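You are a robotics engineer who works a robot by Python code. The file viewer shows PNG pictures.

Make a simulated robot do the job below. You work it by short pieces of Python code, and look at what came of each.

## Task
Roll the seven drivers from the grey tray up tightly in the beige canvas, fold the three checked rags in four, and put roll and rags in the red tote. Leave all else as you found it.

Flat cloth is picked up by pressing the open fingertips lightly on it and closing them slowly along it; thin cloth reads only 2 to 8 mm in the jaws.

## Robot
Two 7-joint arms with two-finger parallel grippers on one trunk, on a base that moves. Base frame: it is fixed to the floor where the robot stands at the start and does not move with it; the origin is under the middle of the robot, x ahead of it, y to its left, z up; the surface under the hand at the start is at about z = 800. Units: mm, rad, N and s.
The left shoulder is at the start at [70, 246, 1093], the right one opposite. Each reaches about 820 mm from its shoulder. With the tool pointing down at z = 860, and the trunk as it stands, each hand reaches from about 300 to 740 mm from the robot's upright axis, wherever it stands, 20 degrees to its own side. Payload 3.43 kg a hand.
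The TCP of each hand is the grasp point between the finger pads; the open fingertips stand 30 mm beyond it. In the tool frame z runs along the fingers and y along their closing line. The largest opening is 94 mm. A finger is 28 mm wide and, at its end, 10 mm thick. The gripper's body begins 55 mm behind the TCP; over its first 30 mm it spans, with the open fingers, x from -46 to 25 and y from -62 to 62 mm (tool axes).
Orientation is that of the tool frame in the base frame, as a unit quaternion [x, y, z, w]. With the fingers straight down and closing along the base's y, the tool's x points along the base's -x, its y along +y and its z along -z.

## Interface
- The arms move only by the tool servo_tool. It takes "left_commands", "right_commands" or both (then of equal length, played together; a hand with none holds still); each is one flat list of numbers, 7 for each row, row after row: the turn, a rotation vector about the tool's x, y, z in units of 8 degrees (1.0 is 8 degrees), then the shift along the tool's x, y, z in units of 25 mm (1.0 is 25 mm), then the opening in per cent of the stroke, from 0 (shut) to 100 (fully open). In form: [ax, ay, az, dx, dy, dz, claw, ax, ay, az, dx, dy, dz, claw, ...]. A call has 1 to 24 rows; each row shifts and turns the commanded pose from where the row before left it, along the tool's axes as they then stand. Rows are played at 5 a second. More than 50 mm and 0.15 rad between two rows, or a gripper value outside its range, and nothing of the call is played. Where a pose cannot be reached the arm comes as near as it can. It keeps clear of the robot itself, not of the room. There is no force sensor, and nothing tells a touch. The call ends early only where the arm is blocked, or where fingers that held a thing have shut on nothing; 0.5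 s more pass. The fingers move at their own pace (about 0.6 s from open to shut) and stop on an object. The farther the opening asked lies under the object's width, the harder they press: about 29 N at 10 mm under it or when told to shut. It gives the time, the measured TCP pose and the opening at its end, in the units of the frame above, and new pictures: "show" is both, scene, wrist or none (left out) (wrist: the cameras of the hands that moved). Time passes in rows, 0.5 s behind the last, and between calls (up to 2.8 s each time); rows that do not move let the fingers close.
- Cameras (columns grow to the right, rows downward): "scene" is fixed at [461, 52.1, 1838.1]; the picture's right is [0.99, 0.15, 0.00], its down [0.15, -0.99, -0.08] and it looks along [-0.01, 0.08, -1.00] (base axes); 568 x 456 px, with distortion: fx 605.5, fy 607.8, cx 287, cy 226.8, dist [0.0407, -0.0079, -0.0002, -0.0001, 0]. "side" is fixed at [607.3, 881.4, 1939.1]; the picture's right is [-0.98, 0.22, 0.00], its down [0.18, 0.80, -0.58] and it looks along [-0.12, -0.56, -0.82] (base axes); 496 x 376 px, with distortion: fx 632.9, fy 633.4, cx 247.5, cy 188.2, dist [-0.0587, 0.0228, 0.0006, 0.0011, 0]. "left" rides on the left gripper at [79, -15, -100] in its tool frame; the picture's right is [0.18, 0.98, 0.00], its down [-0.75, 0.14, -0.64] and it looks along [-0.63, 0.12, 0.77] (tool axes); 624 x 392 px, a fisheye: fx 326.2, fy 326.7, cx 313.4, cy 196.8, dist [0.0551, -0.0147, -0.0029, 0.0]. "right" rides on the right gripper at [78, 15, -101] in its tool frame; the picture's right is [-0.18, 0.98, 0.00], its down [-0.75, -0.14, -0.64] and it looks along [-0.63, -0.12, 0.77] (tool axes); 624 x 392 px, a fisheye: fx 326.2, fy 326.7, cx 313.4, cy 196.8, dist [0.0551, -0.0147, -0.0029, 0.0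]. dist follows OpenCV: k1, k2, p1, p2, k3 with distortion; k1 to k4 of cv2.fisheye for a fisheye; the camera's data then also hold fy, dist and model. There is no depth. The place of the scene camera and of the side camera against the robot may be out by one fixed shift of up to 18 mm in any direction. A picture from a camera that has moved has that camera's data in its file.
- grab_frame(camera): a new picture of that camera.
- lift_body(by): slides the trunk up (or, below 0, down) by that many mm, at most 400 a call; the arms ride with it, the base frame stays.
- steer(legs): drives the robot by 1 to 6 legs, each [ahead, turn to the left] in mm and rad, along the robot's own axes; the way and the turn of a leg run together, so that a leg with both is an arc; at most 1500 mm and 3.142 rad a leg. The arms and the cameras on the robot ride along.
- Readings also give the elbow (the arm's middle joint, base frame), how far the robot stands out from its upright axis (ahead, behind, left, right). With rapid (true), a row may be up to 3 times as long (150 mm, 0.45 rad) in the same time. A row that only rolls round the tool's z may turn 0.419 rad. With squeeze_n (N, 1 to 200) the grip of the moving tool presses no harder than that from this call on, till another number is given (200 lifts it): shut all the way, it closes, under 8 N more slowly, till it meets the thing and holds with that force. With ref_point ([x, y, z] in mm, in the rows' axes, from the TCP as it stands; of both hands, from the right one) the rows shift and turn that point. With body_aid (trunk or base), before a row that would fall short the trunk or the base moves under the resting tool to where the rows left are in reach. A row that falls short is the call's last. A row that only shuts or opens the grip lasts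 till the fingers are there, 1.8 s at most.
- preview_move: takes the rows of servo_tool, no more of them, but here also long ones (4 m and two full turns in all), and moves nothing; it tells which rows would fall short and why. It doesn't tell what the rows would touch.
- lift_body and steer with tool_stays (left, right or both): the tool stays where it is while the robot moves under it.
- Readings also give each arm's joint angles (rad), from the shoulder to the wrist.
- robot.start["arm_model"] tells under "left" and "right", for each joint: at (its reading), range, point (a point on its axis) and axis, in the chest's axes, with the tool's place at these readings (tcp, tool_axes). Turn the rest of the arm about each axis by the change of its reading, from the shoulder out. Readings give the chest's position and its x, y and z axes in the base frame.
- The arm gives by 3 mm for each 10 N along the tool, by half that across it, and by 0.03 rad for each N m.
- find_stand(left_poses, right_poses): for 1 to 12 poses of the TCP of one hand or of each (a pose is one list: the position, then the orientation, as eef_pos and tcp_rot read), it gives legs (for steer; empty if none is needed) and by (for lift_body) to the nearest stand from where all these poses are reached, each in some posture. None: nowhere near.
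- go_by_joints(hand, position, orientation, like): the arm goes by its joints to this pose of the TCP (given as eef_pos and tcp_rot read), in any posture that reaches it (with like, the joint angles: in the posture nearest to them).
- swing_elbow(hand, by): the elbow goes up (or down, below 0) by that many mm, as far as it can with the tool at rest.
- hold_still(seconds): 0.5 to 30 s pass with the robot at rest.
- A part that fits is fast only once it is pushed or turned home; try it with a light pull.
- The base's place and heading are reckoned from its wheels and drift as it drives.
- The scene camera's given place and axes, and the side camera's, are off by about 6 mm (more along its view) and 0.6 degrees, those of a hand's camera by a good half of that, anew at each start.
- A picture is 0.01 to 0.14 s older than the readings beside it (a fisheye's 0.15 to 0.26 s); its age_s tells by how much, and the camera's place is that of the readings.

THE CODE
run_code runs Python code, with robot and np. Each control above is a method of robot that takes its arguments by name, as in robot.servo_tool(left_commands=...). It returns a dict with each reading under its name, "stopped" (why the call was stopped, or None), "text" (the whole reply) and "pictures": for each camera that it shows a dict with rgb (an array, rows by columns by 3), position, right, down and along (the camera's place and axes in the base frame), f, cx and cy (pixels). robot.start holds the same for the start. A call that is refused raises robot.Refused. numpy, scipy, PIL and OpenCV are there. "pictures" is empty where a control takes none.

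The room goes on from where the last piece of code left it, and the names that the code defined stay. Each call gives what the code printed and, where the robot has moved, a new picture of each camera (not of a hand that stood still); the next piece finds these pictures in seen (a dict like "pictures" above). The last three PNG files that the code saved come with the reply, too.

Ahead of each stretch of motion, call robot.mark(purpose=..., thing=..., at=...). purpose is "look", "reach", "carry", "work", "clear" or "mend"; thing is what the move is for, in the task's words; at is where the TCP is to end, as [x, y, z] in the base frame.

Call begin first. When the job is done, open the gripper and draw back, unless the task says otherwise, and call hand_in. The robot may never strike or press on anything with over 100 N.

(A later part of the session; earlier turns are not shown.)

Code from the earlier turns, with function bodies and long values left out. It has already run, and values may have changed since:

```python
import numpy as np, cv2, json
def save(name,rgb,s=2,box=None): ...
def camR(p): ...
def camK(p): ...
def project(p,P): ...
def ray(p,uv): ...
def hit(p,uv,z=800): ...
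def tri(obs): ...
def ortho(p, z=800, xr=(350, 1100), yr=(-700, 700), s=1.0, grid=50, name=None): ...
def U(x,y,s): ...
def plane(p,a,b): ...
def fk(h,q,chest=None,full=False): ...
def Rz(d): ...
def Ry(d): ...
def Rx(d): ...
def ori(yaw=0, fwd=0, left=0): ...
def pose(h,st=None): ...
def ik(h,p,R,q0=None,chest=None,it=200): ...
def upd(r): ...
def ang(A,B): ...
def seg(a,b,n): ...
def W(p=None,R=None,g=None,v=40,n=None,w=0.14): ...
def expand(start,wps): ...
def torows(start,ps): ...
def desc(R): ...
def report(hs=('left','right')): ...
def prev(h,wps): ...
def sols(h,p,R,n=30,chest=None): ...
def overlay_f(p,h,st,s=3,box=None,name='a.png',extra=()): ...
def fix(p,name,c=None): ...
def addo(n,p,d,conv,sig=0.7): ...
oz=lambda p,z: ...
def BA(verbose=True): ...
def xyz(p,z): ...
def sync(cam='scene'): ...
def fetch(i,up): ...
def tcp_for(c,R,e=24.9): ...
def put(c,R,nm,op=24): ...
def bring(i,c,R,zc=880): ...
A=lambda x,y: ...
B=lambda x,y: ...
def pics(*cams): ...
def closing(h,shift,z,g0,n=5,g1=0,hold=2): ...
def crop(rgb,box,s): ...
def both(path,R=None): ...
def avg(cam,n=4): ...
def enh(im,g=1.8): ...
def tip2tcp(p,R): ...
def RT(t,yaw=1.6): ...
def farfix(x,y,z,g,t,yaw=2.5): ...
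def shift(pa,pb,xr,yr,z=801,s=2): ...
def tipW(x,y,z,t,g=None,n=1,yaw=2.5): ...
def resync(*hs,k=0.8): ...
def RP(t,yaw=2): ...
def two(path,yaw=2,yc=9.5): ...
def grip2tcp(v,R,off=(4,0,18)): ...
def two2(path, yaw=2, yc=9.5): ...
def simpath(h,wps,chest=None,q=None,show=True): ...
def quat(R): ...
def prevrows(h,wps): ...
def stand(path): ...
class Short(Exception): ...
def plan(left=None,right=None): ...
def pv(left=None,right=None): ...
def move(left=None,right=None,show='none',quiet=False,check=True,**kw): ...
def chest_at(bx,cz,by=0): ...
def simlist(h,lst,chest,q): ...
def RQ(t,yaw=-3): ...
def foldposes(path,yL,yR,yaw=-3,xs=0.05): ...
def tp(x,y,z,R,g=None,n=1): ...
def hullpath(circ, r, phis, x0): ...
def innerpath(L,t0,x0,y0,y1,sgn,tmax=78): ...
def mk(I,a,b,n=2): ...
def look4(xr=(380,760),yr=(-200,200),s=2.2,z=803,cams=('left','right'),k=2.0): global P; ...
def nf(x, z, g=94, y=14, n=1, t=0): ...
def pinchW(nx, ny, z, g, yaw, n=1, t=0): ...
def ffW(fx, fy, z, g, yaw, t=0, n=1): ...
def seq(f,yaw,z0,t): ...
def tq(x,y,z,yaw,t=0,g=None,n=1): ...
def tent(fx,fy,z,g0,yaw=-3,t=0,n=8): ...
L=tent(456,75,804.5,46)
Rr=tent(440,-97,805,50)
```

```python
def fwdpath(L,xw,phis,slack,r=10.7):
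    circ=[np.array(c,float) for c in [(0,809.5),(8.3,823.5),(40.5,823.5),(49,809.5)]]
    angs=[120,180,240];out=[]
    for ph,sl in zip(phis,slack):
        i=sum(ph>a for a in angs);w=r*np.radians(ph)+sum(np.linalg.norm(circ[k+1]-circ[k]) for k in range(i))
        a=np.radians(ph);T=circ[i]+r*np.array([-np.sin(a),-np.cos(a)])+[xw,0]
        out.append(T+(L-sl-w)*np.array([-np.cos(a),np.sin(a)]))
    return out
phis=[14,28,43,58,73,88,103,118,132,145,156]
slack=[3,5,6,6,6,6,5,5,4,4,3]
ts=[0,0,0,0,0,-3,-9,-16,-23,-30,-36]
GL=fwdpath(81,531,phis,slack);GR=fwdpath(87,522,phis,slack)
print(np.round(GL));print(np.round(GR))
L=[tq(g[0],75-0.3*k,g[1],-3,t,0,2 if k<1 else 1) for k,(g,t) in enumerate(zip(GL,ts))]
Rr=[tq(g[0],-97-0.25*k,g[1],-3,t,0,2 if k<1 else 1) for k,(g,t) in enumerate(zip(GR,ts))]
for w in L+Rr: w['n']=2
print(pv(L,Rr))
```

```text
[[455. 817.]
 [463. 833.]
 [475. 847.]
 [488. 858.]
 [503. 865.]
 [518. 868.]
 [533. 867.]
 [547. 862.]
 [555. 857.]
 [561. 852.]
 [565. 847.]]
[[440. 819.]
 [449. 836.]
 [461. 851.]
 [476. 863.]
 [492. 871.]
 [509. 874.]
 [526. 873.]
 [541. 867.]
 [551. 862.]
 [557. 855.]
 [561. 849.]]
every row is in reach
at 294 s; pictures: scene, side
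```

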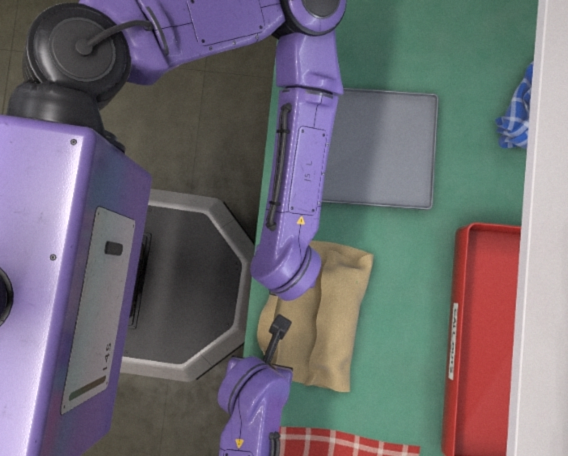

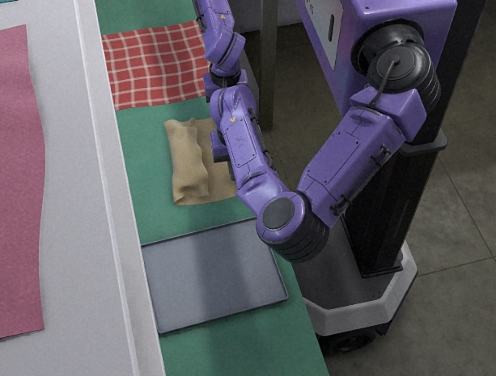

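```python
robot.mark(purpose='work',thing='beige canvas',at=list(np.round(L[-1]['p'])))
move(left=L[:7],right=Rr[:7])
look4(xr=(400,640),yr=(-150,160),s=2.8,z=820)
```

```text
rows 14 t 297.8
left pos [537.4  73.8 898.2] err [-0.6  0.8  1.4] angerr 0.005 gap 2.1 q [1.262, 0.599, 1.534, 1.892, -1.162, -1.817, 0.25] elbow [455.0, 385.0, 1134.0]
right pos [531.1 -98.2 902.6] err [ 0.7  0.5 -0.1] angerr 0.012 gap 2.4 q [1.396, 0.691, 1.398, 1.97, 0.972, 1.676, -0.73] elbow [449.0, -408.0, 1165.0]
at 298 s; pictures: scene, right, left, side, a.png, l.png, r.png
```

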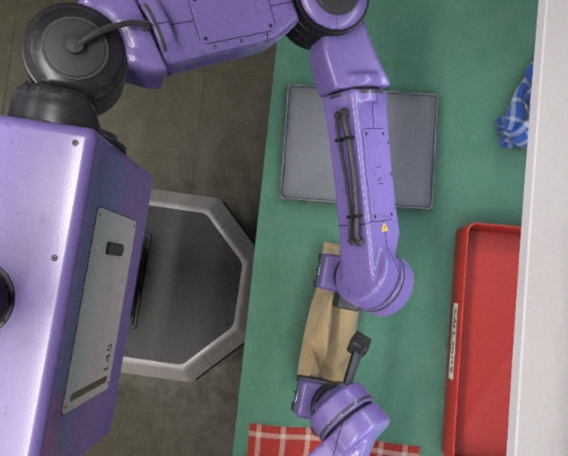

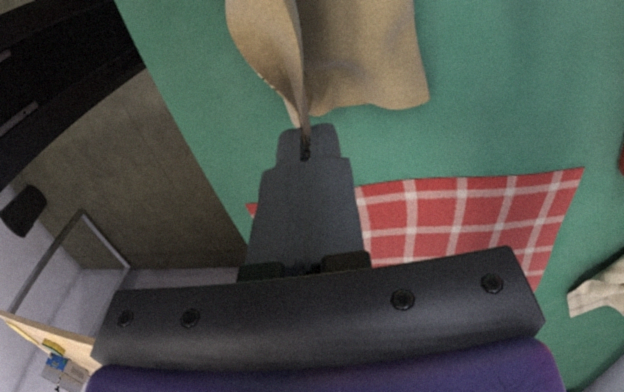

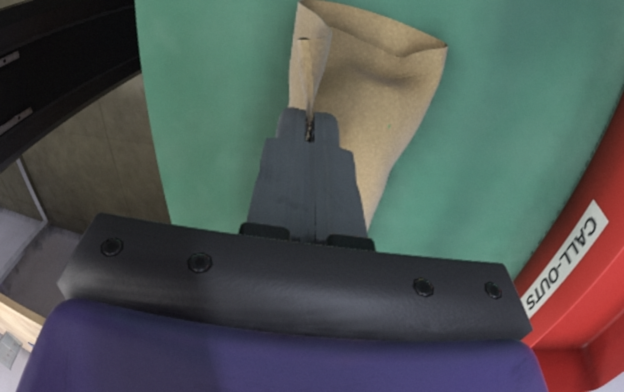

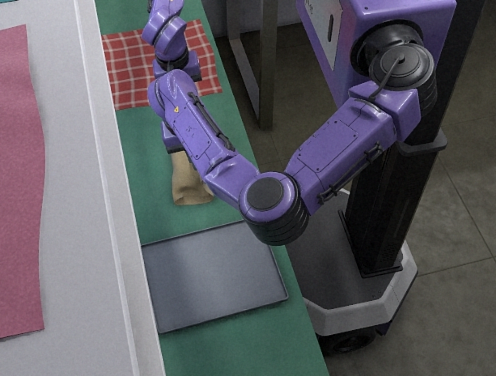

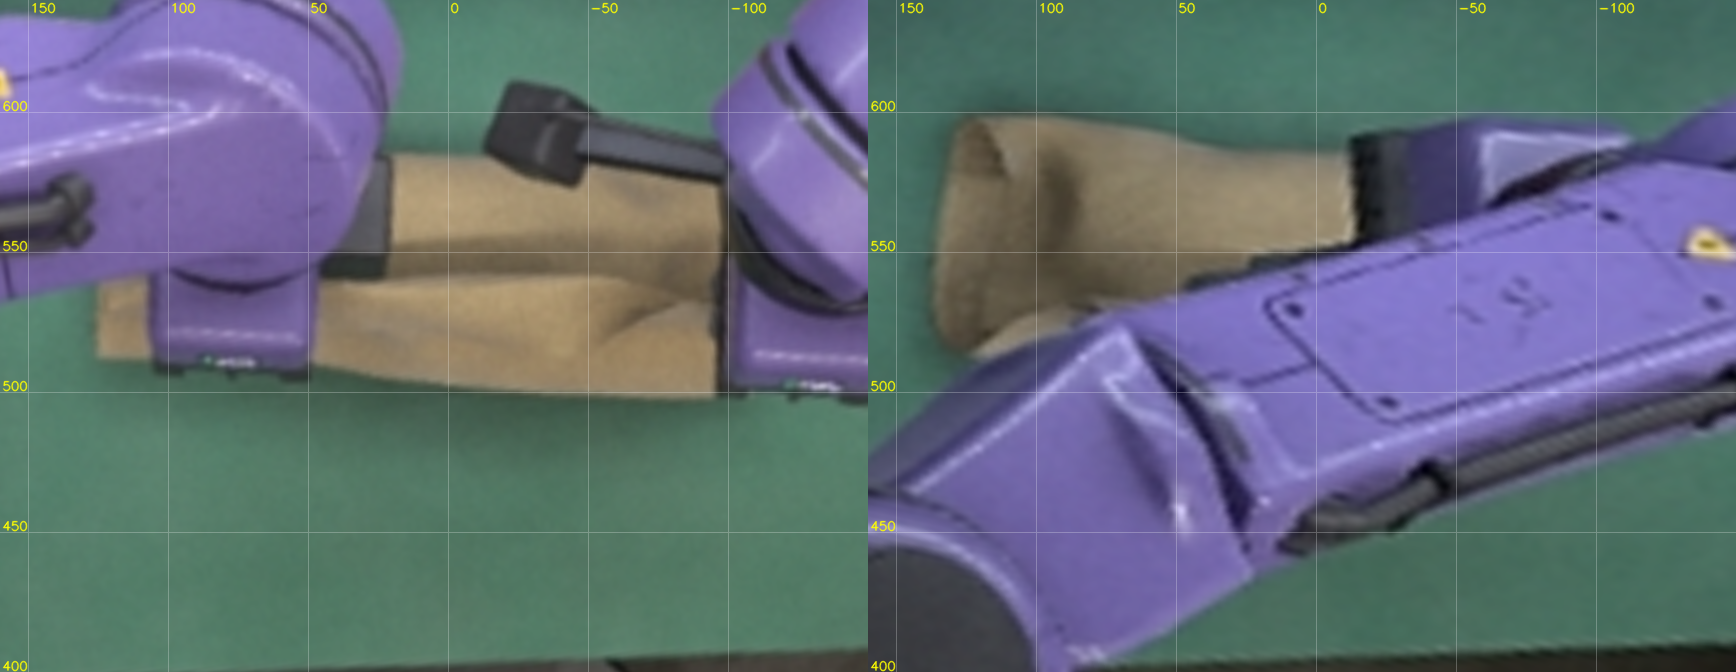

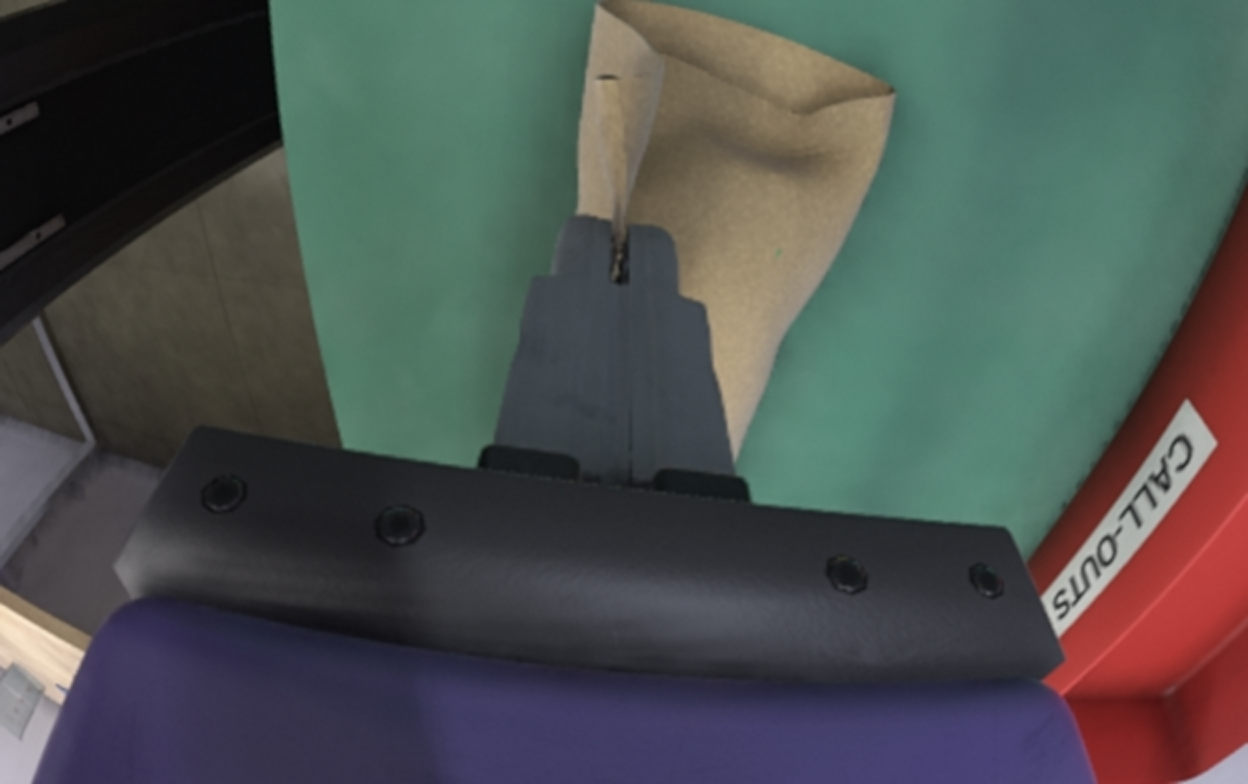

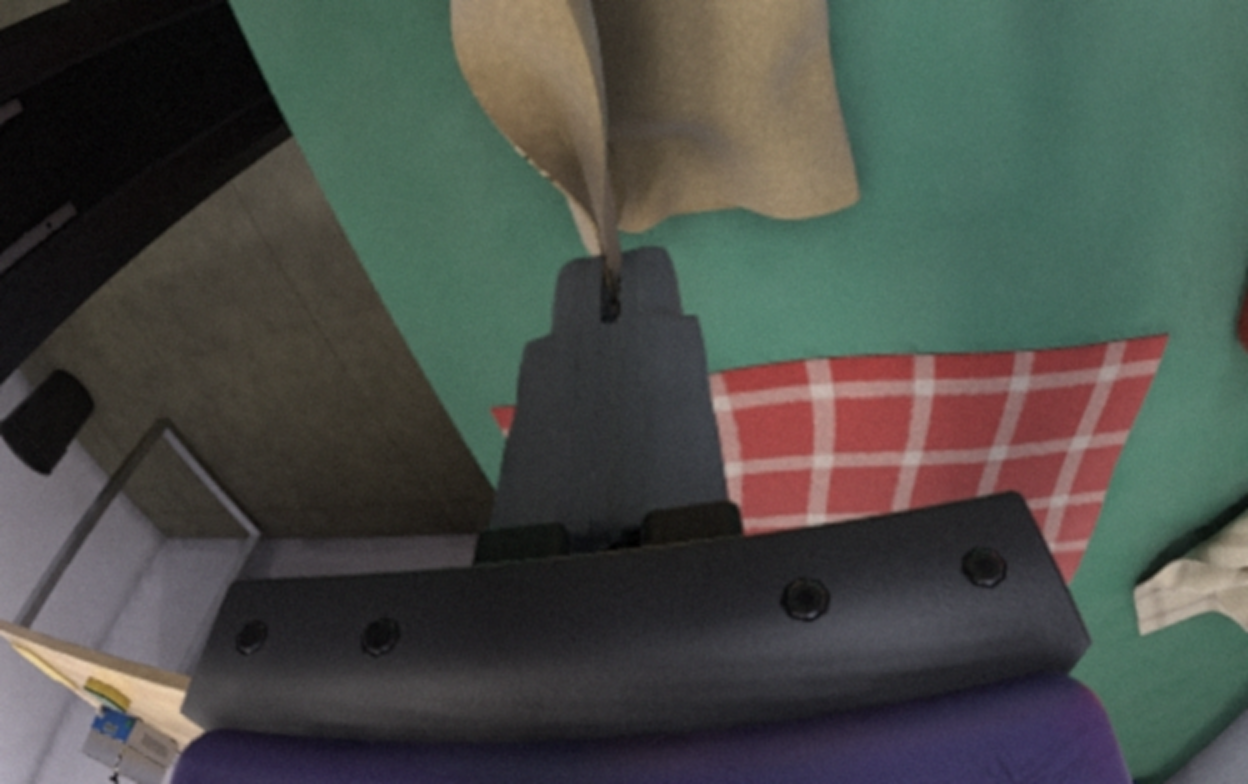

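```python
phis=[118,132,145,156,165];ts=[-14,-20,-26,-32,-36]
GL=fwdpath(81,531,phis,[3,1,-1,-2,-3]);GR=fwdpath(87,522,phis,[2,-1,-3,-5,-6])
print(np.round(GL),np.round(GR))
L=[tq(g[0],73,g[1],-3,t,0,2) for g,t in zip(GL,ts)]
Rr=[tq(g[0],-98.5,g[1],-3,t,0,2) for g,t in zip(GR,ts)]
move(left=L,right=Rr)
look4(xr=(420,660),yr=(-150,160),s=2.8,z=815)
```

```text
[[548. 864.]
 [557. 860.]
 [565. 854.]
 [569. 849.]
 [572. 843.]] [[542. 870.]
 [554. 866.]
 [562. 859.]
 [569. 852.]
 [572. 846.]]
rows 10 t 300.5
left pos [588.9  72.5 868.9] err [-0.9  0.4  1.2] angerr 0.005 gap 2.1 q [1.251, 0.295, 1.489, 1.168, -0.595, -2.126, -0.005] elbow [482.0, 302.0, 1121.0]
right pos [590.4 -98.6 870.6] err [0.9 0.8 0.6] angerr 0.009 gap 2.4 q [1.351, 0.391, 1.34, 1.241, 1.333, 1.951, -1.344] elbow [482.0, -330.0, 1146.0]
at 301 s; pictures: scene, right, left, side, a.png, l.png, r.png
```

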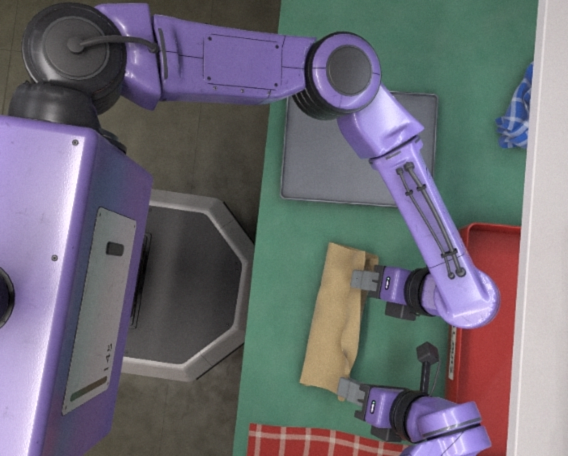

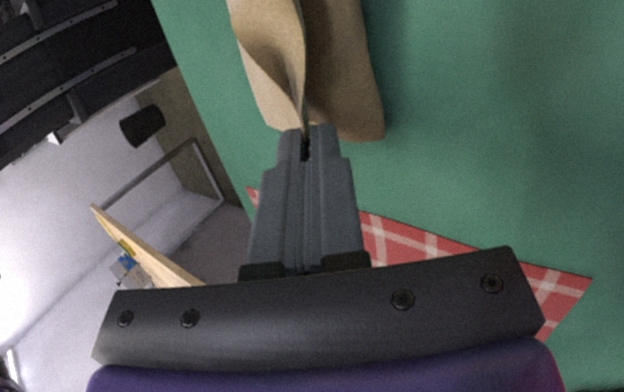

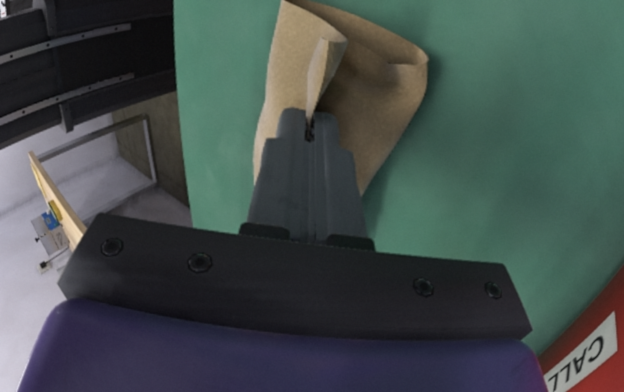

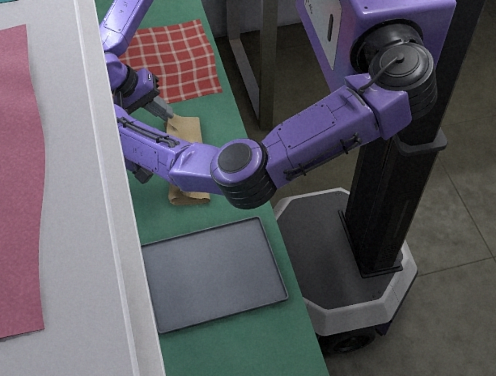

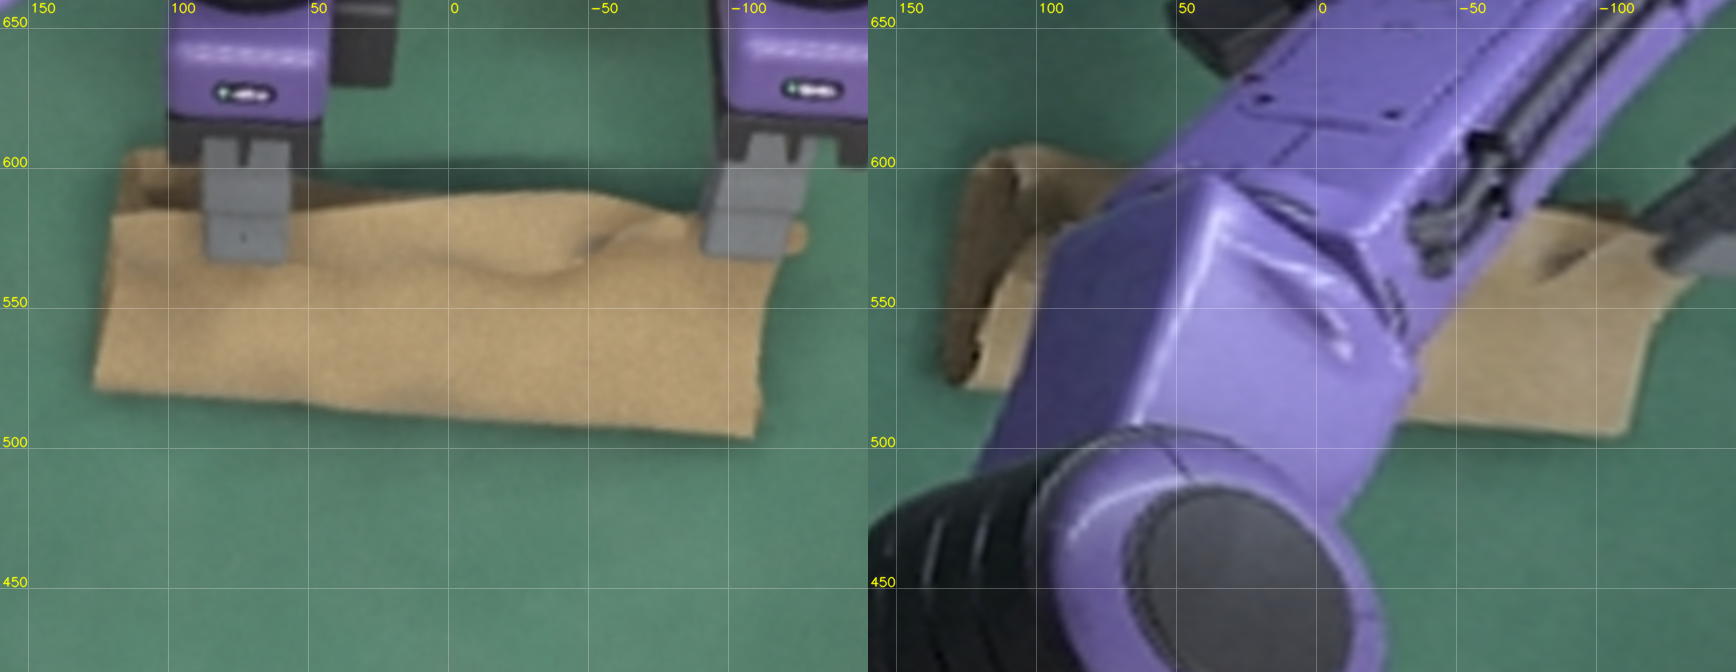

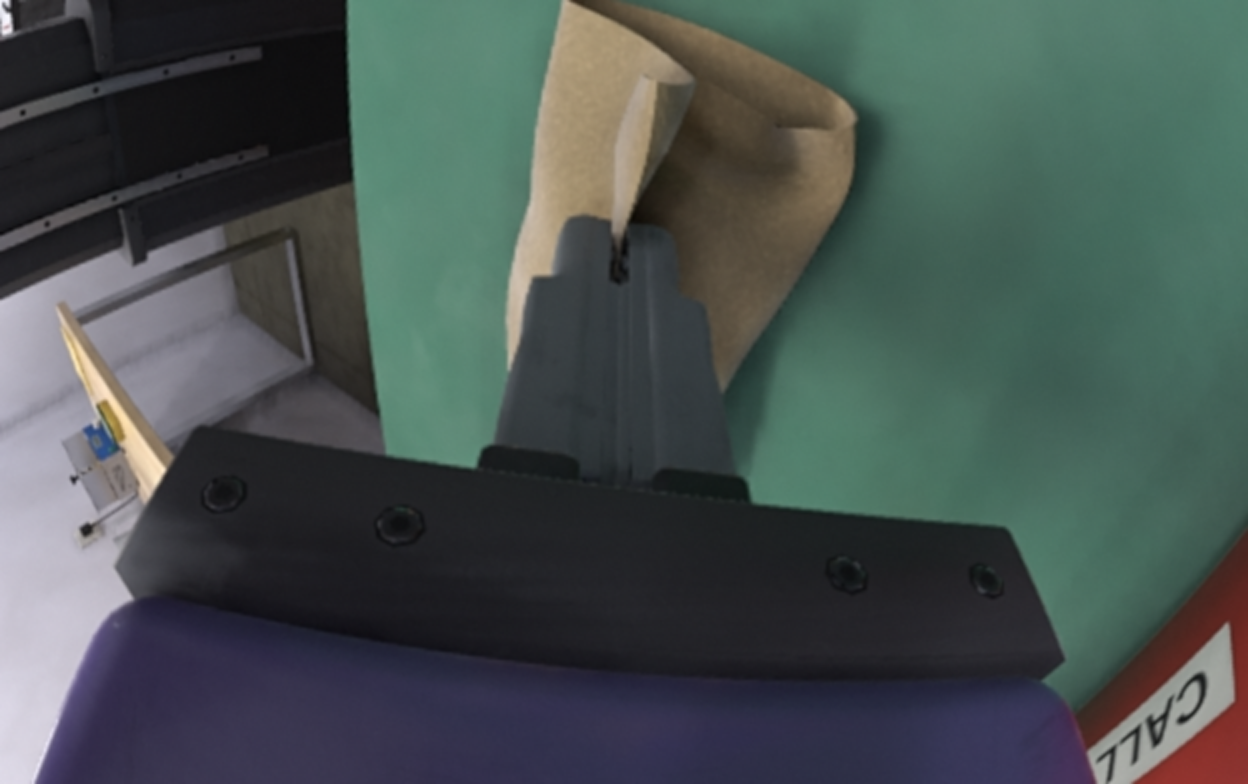

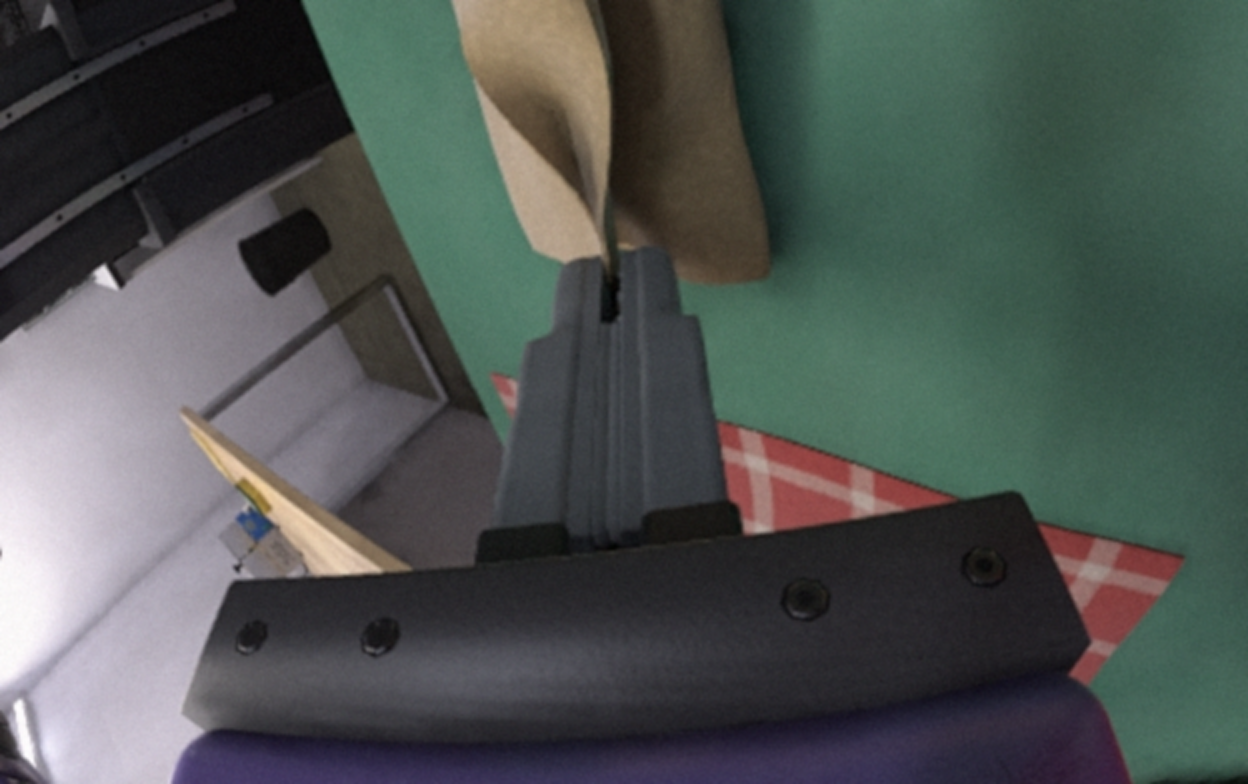

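```python
L=[tq(574,73,843,-3,-38,18,2),tq(585,73,851,-3,-38,28,2),tq(596,76,872,-3,-30,32,2),tq(585,82,895,-3,-12,32,3)]
Rr=[tq(575,-98.5,842,-3,-38,18,2),tq(586,-99,849,-3,-38,28,2),tq(597,-101,870,-3,-30,32,2),tq(585,-104,895,-3,-12,32,3)]
robot.mark(purpose='clear',thing='beige canvas',at=list(np.round(L[-1]['p'])))
move(left=L,right=Rr)
look4(xr=(440,680),yr=(-150,160),s=2.8,z=820)
```

```text
rows 9 t 302.9
left pos [590.7  81.6 925.4] err [-0.5 -0.1  1.1] angerr 0.006 gap 32.2 q [1.328, 0.548, 1.576, 1.686, -0.991, -1.904, 0.127] elbow [467.0, 372.0, 1150.0]
right pos [ 591.9 -103.9  924.8] err [0.7 0.4 0.5] angerr 0.009 gap 32.3 q [1.457, 0.618, 1.422, 1.724, 1.098, 1.745, -0.955] elbow [463.0, -390.0, 1180.0]
at 303 s; pictures: scene, right, left, side, a.png, l.png, r.png
```

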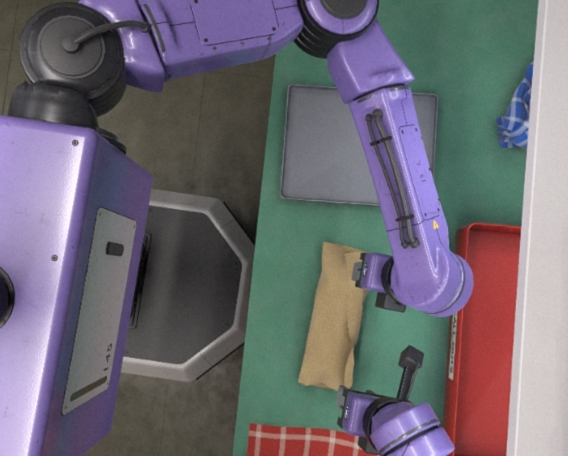

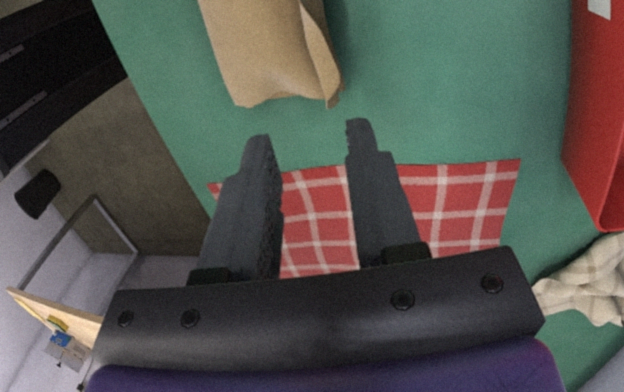

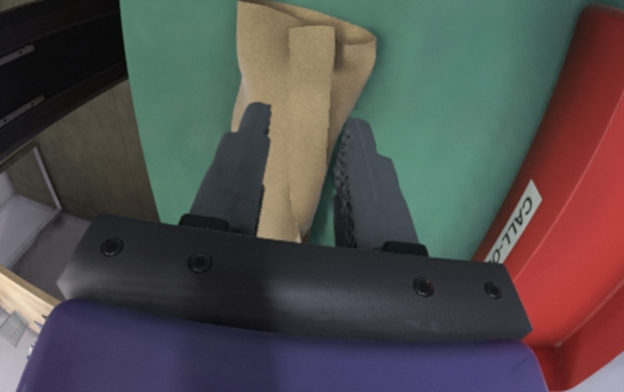

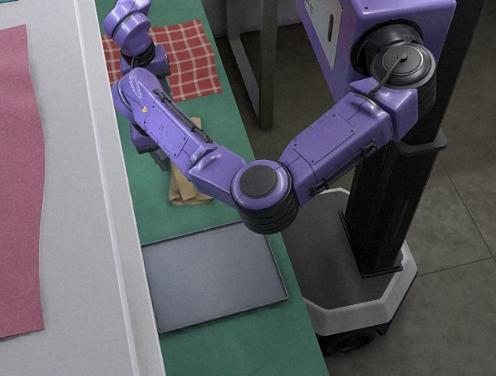

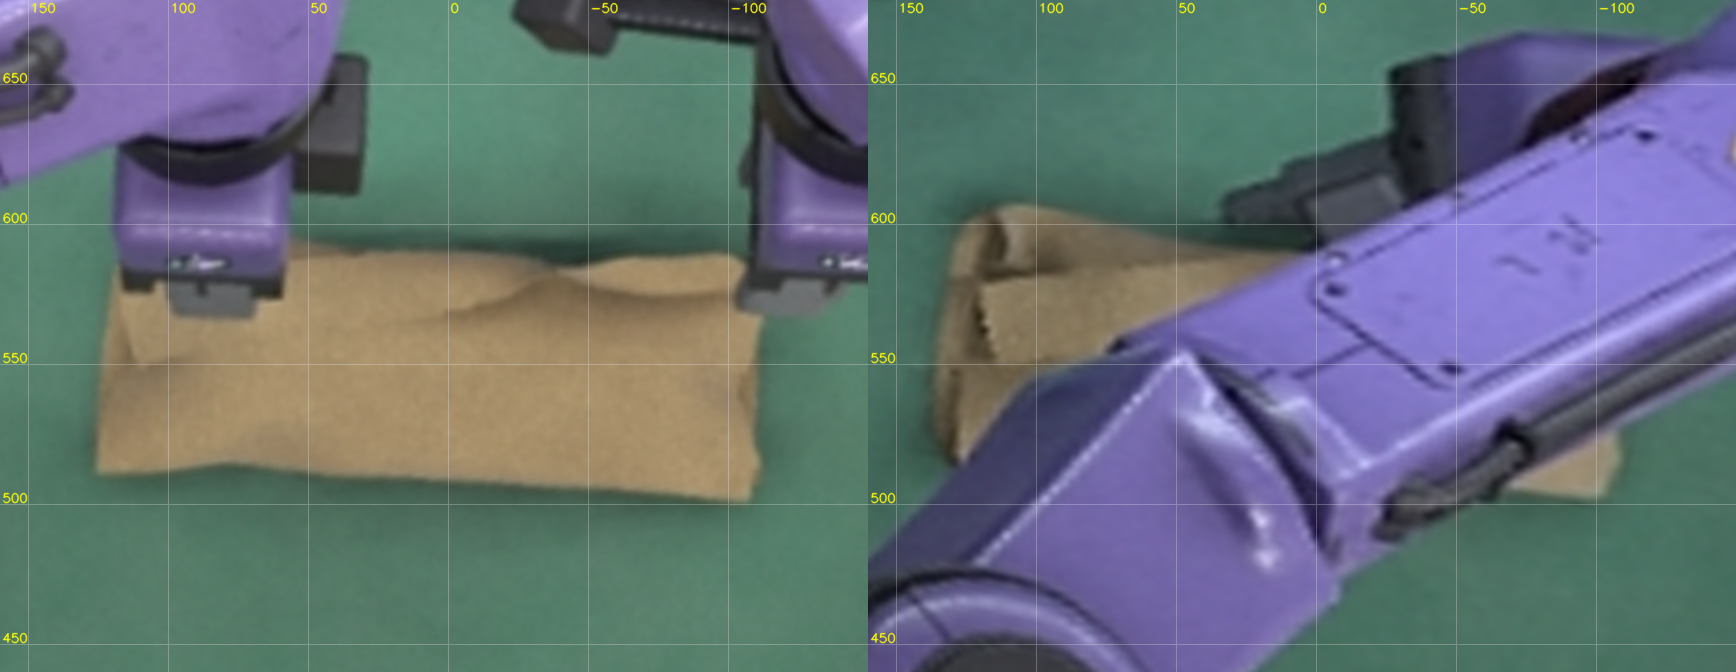

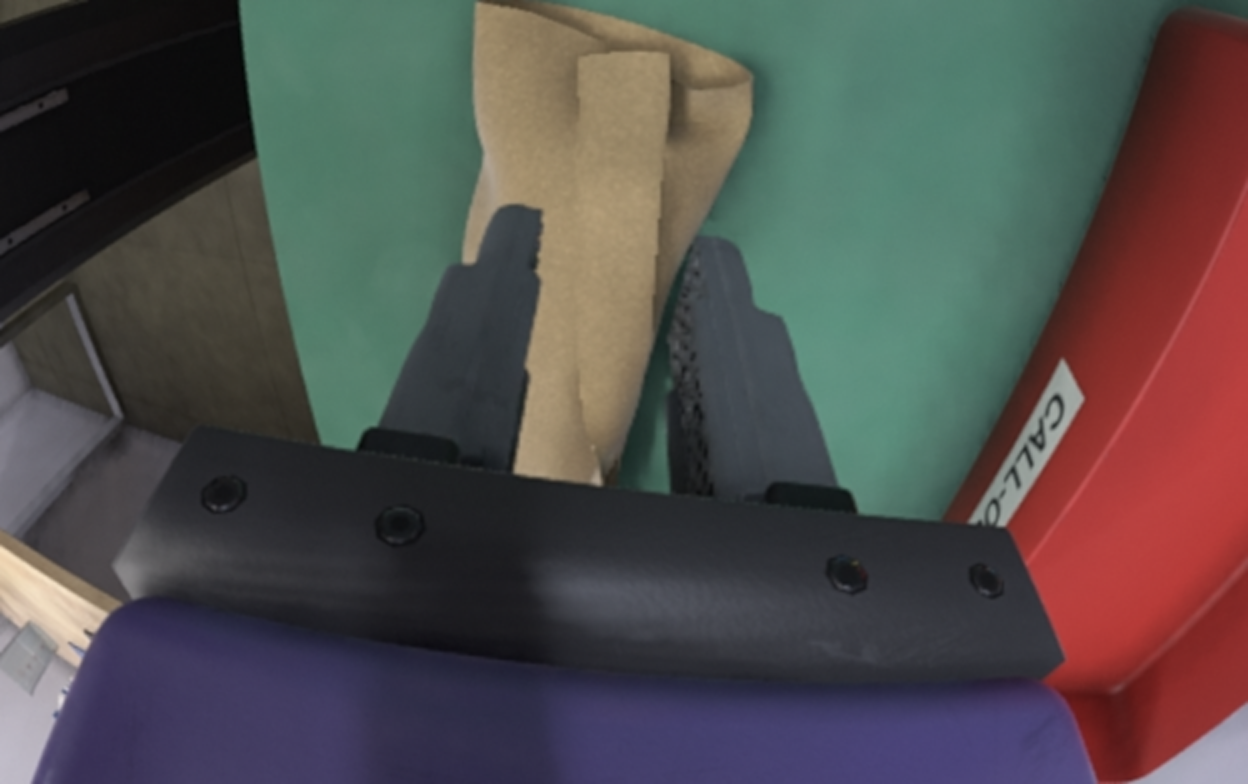

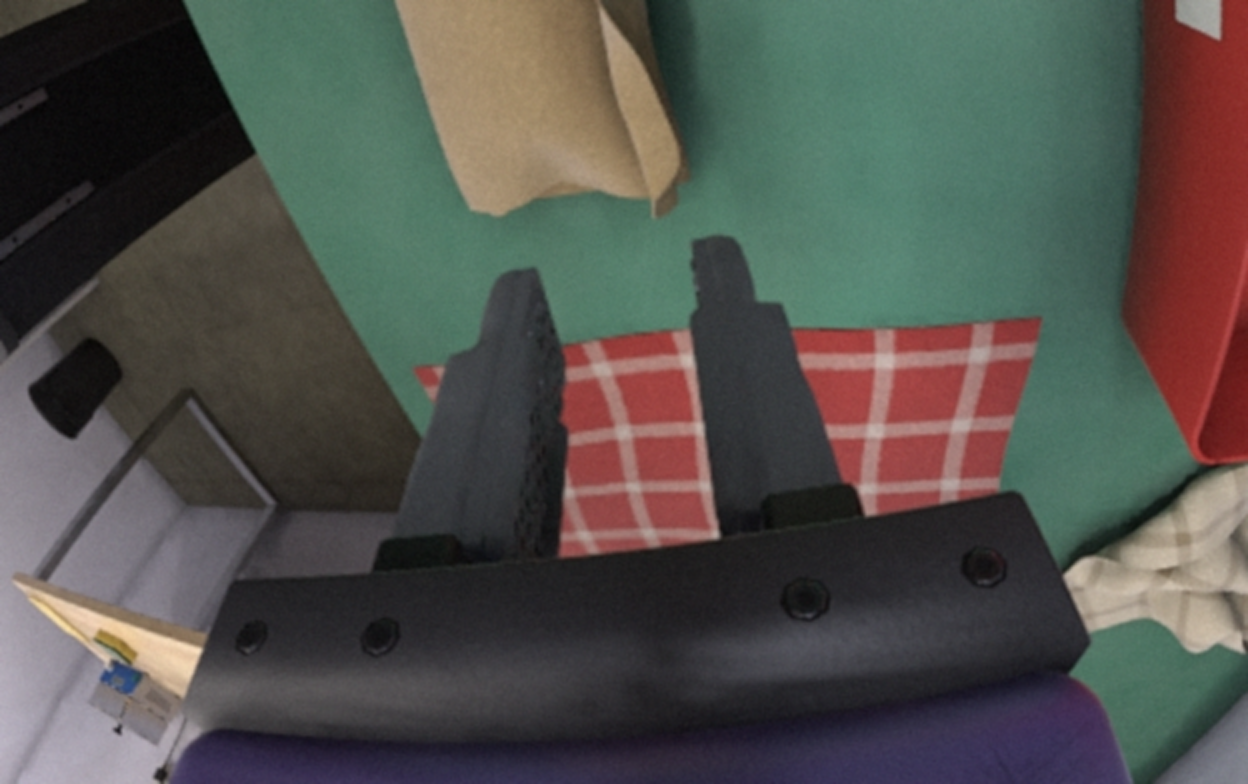

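```python
P={c:avg(c,6) for c in ('scene','side','left','right')}
save('a.png',enh(P['scene']['rgb'],2.5),7,(285,230,385,400))
save('l.png',enh(P['left']['rgb'],2.2),4.5,(220,0,400,250))
save('r.png',enh(P['right']['rgb'],2.2),6,(180,0,370,130))
for c in ('left','right'): print(c,P[c]['position'])
```

```text
left [ 606.46007822  155.05852615 1026.78328811]
right [ 629.88555969  -28.27766019 1017.03046641]
at 303 s; pictures: a.png, l.png, r.png
```

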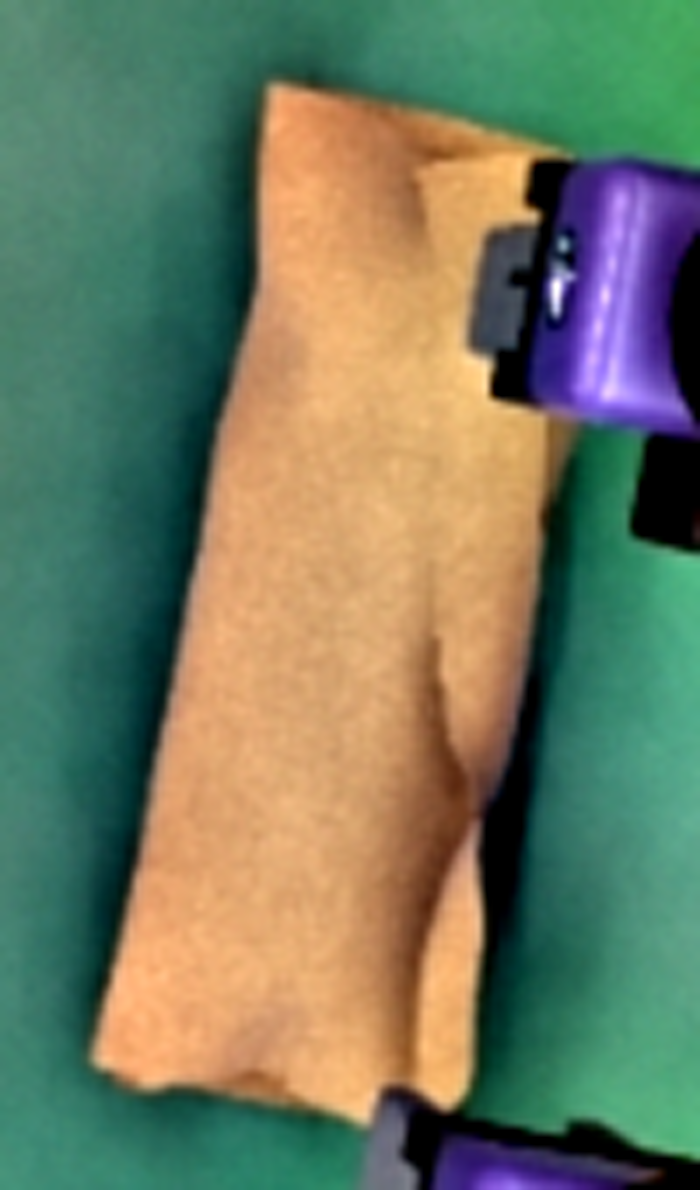

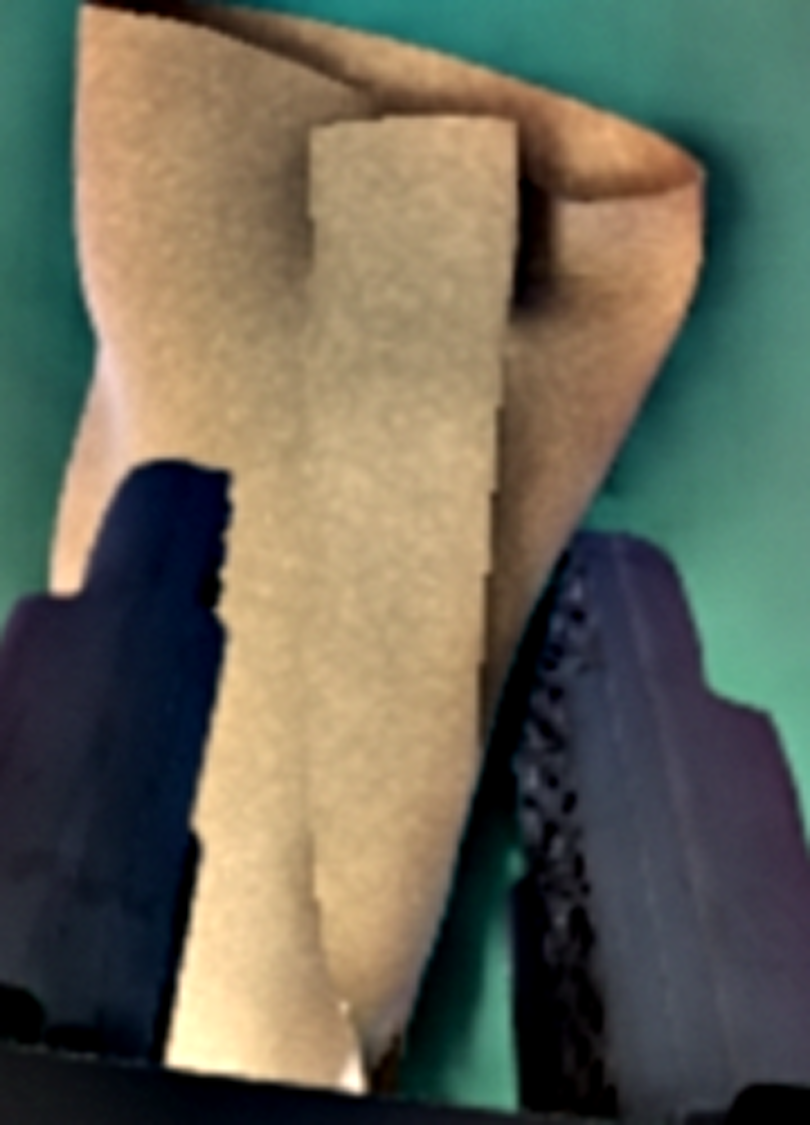

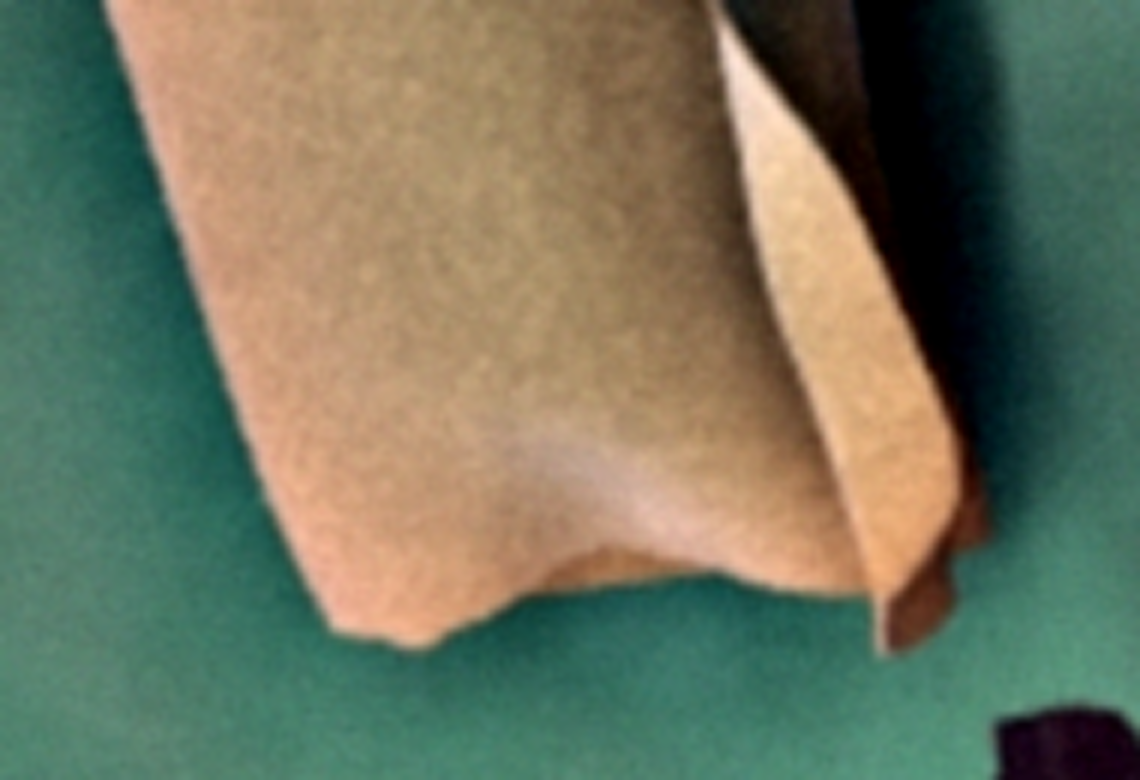

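```python
def curvetri(pa,ca,pb,cb,zs=np.arange(800,875,0.5)):
    cb=np.array(cb,float);t=np.linspace(0,len(cb)-1,400);cbi=np.c_[np.interp(t,np.arange(len(cb)),cb[:,0]),np.interp(t,np.arange(len(cb)),cb[:,1])]
    for uv in ca:
        X=np.array([hit(pa,uv,z) for z in zs]);U=project(pb,X)
        d=np.linalg.norm(U[:,None]-cbi[None],axis=2).min(1);k=d.argmin()
        print(np.round(X[k],1),'res %.1f'%d[k])
S=lambda x,y:(x/7+285-0.43,y/7+230-0.43)
Rc=lambda x,y:(x/6+180-0.42,y/6-0.42)
Lc=lambda x,y:(x/4.5+220-0.39,y/4.5-0.39)
print('edge right');curvetri(P['scene'],[S(470,830),S(447,880),S(425,950),S(417,1020),S(415,1080)],P['right'],[Rc(712,0),Rc(722,50),Rc(742,150),Rc(757,250),Rc(790,350),Rc(835,470),Rc(865,570),Rc(882,650)])
print('crease right');curvetri(P['scene'],[S(480,850),S(485,920),S(478,1000),S(472,1080)],P['right'],[Rc(725,20),Rc(800,115),Rc(850,200),Rc(900,310),Rc(955,440),Rc(958,500),Rc(915,575)])
print('edge left');curvetri(P['scene'],[S(415,170),S(430,240),S(434,600),S(440,680),S(450,740),S(466,785)],P['left'],[Lc(310,128),Lc(314,250),Lc(305,500),Lc(305,800),Lc(318,920),Lc(335,985),Lc(358,1050),Lc(362,1090)])
print('crease left');curvetri(P['scene'],[S(547,420),S(545,500),S(535,600),S(520,700),S(495,780)],P['left'],[Lc(517,122),Lc(510,300),Lc(497,450),Lc(485,650),Lc(475,780),Lc(445,900),Lc(415,1000),Lc(385,1060)])
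```

```text
edge right
[580.1 -40.1 835.5] res 3.9
[577.1 -52.8 828.5] res 0.0
[574.6 -69.9 824.5] res 0.1
[575.1 -86.3 822. ] res 0.1
[576.3 -99.7 823. ] res 0.1
crease right
[582.1 -43.6 842. ] res 0.2
[586.3 -59.9 834.5] res 0.1
[588.  -79.1 826.5] res 0.1
[589.  -97.3 826.5] res 0.1
edge left
[549.5 110.3 809.5] res 0.2
[554.4  93.9 819. ] res 0.3
[565.1  10.7 833.5] res 0.1
[568.7  -7.2 835. ] res 0.2
[572.7 -20.3 836.5] res 0.2
[577.3 -29.7 839.5] res 0.1
crease left
[587.3  55.7 821. ] res 0.2
[589.3  37.  821. ] res 0.1
[590.7  13.3 815.5] res 0.2
[590.2 -10.4 815.5] res 0.0
[588.6 -30.9 800.5] res 0.0
at 303 s; pictures: none, as the robot has not moved
```

```python
L=[tq(566,10,885,-3,-12,12,3),tq(558,-46,852,-3,-12,0,3)]
Rr=[tq(590,-190,905,-3,-8,40,3),tq(595,-260,910,-3,-5,46,3)]
print(pv(L,Rr))
robot.mark(purpose='reach',thing='beige canvas',at=list(np.round(tq(560,-48,835,-3,-12)['p'])))
move(left=L,right=Rr)
P0=P
look4(xr=(440,680),yr=(-150,160),s=2.8,z=825)
```

```text
every row is in reach
rows 6 t 304.7
left pos [563.6 -45.9 882.4] err [-0.6  0.4  1.1] angerr 0.002 gap 0.0 q [1.271, 0.157, 1.51, 1.435, -1.089, -1.806, 0.227] elbow [489.0, 263.0, 1124.0]
right pos [ 597.8 -259.7  940. ] err [0.2 0.4 0.1] angerr 0.007 gap 44.3 q [1.557, 1.072, 1.351, 1.913, 1.038, 1.684, -1.185] elbow [376.0, -487.0, 1204.0]
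at 305 s; pictures: scene, right, left, side, a.png, l.png, r.png
```

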